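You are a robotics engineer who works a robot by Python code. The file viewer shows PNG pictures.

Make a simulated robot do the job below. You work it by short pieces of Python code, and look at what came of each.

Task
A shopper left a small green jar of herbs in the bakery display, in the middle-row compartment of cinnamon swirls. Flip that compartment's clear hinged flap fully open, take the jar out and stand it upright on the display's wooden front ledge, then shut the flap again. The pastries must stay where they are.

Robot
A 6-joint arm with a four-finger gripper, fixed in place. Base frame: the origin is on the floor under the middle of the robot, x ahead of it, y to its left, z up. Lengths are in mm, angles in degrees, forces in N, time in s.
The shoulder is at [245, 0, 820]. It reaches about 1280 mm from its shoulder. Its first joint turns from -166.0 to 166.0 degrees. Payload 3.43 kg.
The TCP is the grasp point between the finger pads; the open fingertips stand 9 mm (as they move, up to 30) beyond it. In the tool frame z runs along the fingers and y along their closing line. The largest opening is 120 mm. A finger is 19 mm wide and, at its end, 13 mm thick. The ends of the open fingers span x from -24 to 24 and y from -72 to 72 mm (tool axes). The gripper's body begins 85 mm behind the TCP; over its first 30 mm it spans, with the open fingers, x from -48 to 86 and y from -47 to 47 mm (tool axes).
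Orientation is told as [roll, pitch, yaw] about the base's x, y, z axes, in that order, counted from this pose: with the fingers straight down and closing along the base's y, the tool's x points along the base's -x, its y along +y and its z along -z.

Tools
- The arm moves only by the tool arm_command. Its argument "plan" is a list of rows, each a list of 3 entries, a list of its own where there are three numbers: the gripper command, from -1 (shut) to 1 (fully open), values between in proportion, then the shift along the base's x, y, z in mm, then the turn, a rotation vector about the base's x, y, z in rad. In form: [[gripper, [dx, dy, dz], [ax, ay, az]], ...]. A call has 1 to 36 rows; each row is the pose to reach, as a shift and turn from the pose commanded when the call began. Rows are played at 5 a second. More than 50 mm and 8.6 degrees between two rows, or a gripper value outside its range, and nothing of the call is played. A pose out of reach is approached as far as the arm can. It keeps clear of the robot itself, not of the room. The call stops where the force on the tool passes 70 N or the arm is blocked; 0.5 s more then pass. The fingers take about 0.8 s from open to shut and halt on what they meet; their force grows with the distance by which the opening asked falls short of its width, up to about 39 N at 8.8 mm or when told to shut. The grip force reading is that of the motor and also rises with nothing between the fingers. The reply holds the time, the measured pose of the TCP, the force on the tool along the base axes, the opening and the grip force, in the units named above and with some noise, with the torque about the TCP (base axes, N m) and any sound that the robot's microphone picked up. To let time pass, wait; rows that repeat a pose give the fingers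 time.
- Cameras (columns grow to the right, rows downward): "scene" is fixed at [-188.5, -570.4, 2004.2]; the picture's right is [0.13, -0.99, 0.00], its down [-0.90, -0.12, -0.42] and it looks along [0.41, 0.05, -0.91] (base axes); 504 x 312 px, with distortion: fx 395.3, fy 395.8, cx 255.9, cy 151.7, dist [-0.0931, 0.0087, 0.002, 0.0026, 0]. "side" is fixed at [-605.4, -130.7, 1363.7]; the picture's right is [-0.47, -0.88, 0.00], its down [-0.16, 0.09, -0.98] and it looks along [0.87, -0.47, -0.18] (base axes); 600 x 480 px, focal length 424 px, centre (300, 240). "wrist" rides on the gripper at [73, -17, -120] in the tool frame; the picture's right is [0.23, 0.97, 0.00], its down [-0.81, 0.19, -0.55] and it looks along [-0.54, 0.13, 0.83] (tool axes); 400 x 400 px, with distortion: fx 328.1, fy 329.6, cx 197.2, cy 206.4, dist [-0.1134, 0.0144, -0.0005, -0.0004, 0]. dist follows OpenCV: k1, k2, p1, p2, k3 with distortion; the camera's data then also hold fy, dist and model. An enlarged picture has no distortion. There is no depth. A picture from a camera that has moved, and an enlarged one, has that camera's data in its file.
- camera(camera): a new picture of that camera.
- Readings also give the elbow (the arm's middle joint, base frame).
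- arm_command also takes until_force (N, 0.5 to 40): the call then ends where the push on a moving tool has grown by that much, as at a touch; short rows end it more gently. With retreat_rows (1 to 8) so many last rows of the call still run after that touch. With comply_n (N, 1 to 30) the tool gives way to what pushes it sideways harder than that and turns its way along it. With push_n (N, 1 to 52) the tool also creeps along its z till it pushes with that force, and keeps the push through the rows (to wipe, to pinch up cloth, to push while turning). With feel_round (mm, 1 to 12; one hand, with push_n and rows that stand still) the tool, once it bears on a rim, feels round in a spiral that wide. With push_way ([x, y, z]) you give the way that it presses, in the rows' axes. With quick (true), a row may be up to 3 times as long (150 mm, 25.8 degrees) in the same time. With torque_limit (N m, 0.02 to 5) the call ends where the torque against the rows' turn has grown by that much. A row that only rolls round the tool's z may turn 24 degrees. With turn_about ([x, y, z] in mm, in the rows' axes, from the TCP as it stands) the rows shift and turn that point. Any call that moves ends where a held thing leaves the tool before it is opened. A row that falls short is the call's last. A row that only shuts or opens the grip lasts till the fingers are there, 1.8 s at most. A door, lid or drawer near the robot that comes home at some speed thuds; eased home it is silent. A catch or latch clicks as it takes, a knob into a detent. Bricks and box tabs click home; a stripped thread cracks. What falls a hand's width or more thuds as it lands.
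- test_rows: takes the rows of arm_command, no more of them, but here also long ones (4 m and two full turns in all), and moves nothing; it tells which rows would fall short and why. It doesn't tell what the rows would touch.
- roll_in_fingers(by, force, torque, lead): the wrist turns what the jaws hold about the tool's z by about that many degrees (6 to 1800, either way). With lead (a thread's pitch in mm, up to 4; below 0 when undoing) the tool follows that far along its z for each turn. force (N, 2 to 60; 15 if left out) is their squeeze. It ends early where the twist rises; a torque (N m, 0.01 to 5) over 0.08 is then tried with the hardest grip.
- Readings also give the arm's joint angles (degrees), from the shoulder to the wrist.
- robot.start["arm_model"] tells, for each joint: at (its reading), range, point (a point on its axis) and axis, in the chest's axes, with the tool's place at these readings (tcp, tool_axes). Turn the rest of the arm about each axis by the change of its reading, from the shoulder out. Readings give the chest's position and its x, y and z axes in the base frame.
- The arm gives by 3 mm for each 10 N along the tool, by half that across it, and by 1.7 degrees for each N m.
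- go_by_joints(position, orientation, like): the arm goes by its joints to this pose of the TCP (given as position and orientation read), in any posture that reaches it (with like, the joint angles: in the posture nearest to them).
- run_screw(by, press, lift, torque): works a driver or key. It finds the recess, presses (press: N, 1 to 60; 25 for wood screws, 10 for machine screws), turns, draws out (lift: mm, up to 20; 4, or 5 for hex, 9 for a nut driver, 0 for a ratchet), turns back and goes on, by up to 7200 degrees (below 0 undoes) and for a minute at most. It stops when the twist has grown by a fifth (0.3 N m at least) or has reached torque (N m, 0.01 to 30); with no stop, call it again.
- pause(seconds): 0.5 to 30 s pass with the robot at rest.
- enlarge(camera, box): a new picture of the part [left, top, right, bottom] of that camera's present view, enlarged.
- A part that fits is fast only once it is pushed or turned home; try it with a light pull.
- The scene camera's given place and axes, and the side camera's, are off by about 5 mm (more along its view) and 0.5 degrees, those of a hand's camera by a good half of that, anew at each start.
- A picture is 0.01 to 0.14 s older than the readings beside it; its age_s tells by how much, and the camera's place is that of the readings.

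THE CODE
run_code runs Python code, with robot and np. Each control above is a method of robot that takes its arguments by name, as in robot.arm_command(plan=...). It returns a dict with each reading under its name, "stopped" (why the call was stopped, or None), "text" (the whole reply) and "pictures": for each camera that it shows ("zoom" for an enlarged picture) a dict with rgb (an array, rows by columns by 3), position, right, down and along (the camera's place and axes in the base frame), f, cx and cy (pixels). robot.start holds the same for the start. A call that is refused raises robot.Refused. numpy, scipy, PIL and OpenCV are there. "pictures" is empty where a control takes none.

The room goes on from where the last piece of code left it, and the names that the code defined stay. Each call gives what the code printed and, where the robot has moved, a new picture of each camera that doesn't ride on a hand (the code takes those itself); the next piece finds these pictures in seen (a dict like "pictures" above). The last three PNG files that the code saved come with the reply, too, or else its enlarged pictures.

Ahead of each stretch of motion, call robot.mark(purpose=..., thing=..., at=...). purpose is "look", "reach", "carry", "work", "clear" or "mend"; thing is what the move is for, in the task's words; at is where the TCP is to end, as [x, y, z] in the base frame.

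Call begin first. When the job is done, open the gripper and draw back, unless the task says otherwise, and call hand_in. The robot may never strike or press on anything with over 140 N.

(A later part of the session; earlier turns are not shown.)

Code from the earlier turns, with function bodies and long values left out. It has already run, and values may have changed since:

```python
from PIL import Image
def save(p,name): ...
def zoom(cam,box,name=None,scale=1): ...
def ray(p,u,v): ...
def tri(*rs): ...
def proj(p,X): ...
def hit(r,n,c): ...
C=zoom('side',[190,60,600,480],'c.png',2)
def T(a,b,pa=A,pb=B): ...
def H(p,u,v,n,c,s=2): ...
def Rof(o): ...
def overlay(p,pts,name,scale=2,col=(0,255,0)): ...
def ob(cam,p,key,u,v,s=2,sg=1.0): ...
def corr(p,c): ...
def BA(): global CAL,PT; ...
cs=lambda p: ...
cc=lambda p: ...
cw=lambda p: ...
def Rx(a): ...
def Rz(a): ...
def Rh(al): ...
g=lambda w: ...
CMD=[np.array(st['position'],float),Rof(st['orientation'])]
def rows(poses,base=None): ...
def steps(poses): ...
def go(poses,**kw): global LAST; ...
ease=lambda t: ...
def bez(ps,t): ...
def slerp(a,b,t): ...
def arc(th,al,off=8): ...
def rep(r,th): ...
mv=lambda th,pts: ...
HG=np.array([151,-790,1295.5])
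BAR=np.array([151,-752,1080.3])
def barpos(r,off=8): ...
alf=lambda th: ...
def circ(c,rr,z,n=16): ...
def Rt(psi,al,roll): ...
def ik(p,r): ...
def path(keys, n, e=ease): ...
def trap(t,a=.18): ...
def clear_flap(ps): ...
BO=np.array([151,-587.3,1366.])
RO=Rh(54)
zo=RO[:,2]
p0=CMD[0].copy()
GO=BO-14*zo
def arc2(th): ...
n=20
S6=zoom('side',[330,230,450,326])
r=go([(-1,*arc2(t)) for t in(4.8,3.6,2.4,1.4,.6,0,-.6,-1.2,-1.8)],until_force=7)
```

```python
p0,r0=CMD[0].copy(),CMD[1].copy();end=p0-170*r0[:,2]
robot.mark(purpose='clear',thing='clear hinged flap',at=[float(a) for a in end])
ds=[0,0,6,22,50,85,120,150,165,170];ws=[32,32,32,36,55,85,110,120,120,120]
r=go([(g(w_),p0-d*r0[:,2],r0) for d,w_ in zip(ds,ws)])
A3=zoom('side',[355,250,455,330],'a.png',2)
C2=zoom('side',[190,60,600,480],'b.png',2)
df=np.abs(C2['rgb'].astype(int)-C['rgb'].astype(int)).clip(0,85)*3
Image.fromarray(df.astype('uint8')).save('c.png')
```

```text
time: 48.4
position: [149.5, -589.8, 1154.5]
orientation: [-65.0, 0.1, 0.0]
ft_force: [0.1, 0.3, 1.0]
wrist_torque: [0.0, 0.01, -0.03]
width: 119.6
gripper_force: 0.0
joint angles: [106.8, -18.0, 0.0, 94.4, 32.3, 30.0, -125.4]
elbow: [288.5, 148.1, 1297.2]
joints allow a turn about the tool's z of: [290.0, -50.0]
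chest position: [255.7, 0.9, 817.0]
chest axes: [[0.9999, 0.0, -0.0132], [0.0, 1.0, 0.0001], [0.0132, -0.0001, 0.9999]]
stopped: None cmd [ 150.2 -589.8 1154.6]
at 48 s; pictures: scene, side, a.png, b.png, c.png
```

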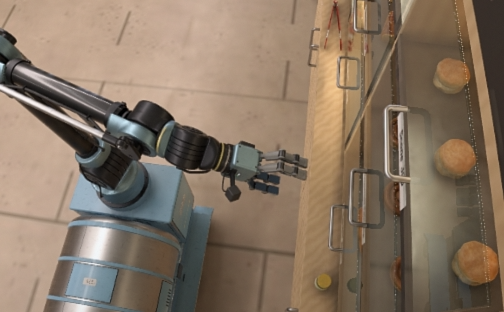

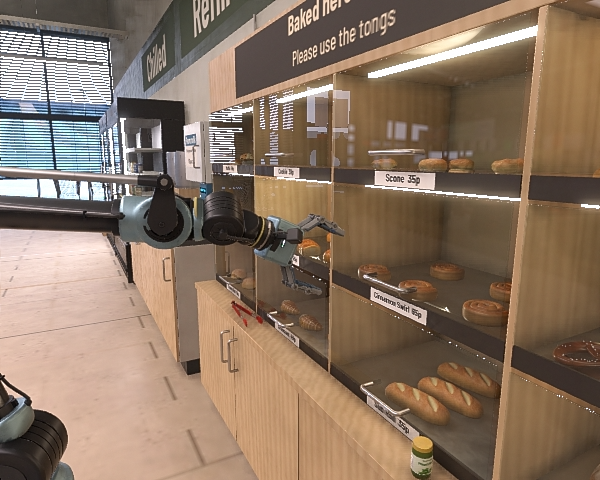

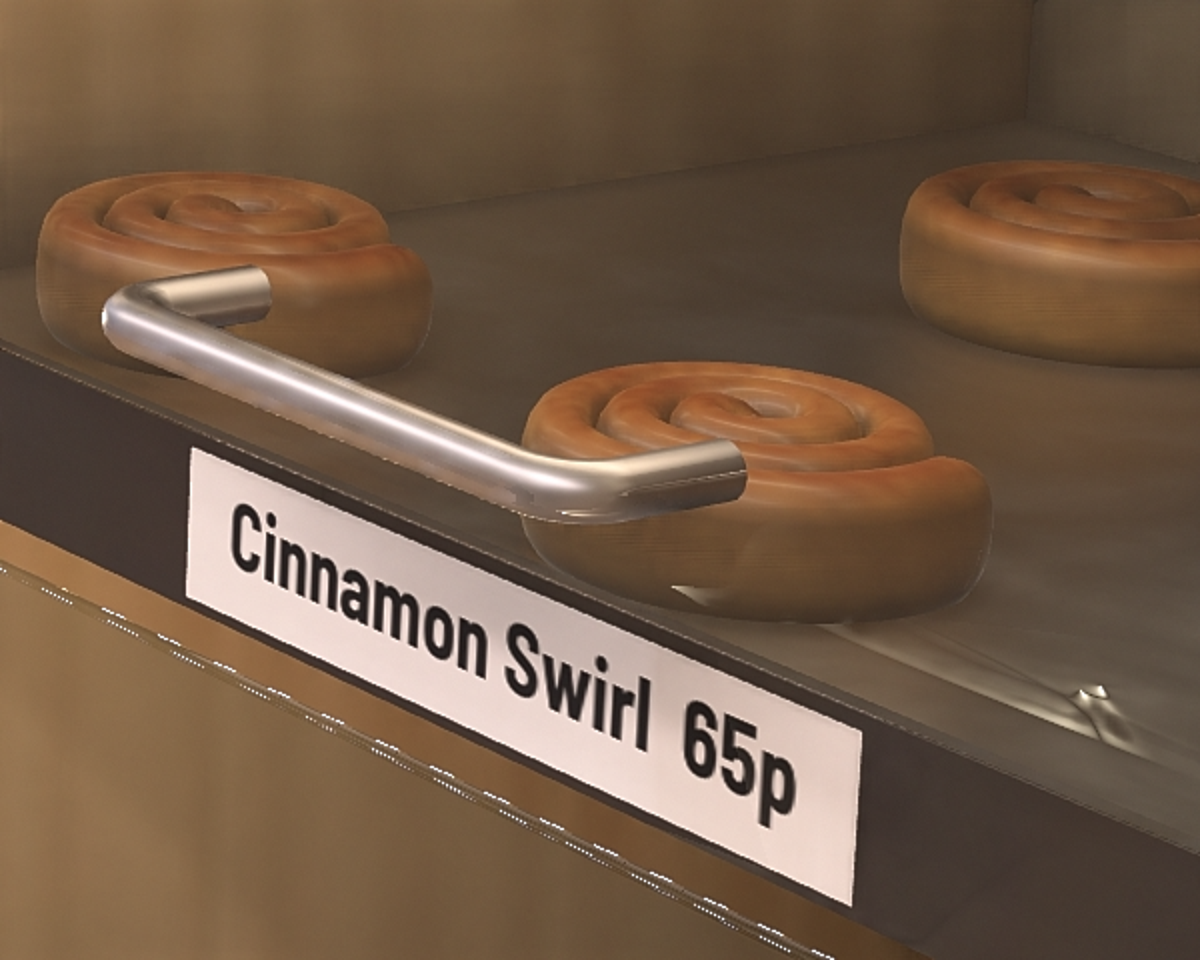

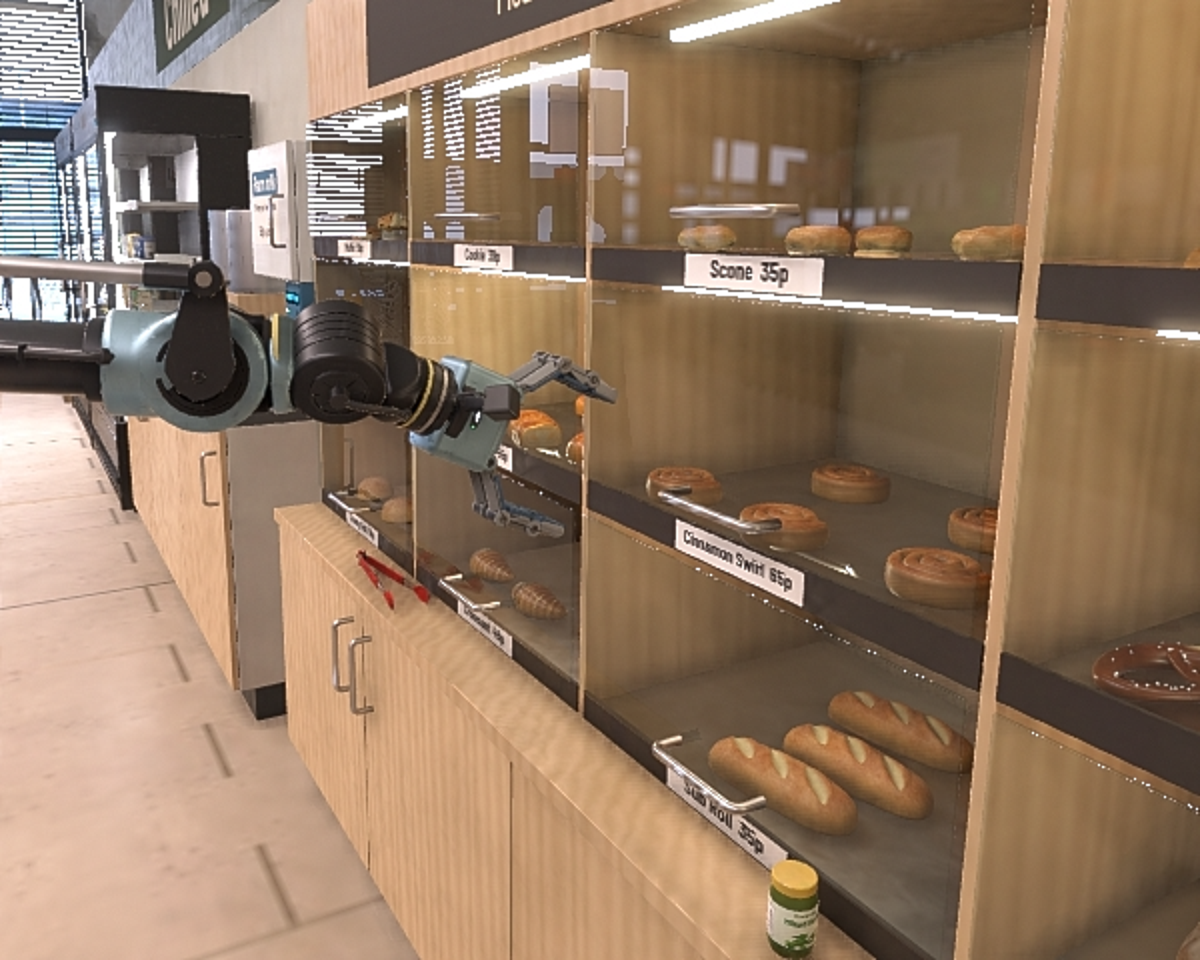

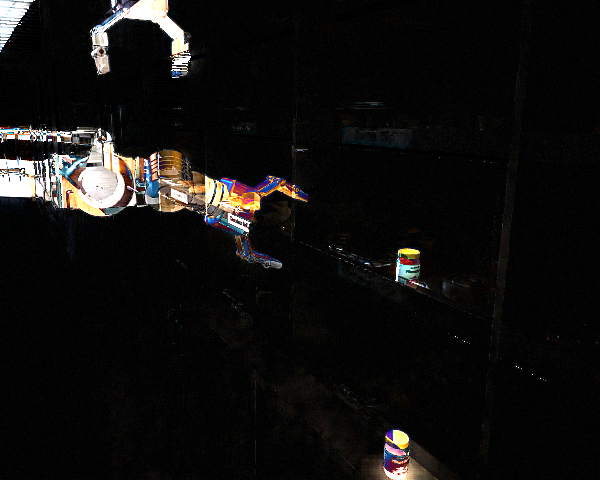

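Request:
hand_in()

```text
Handed in.
```

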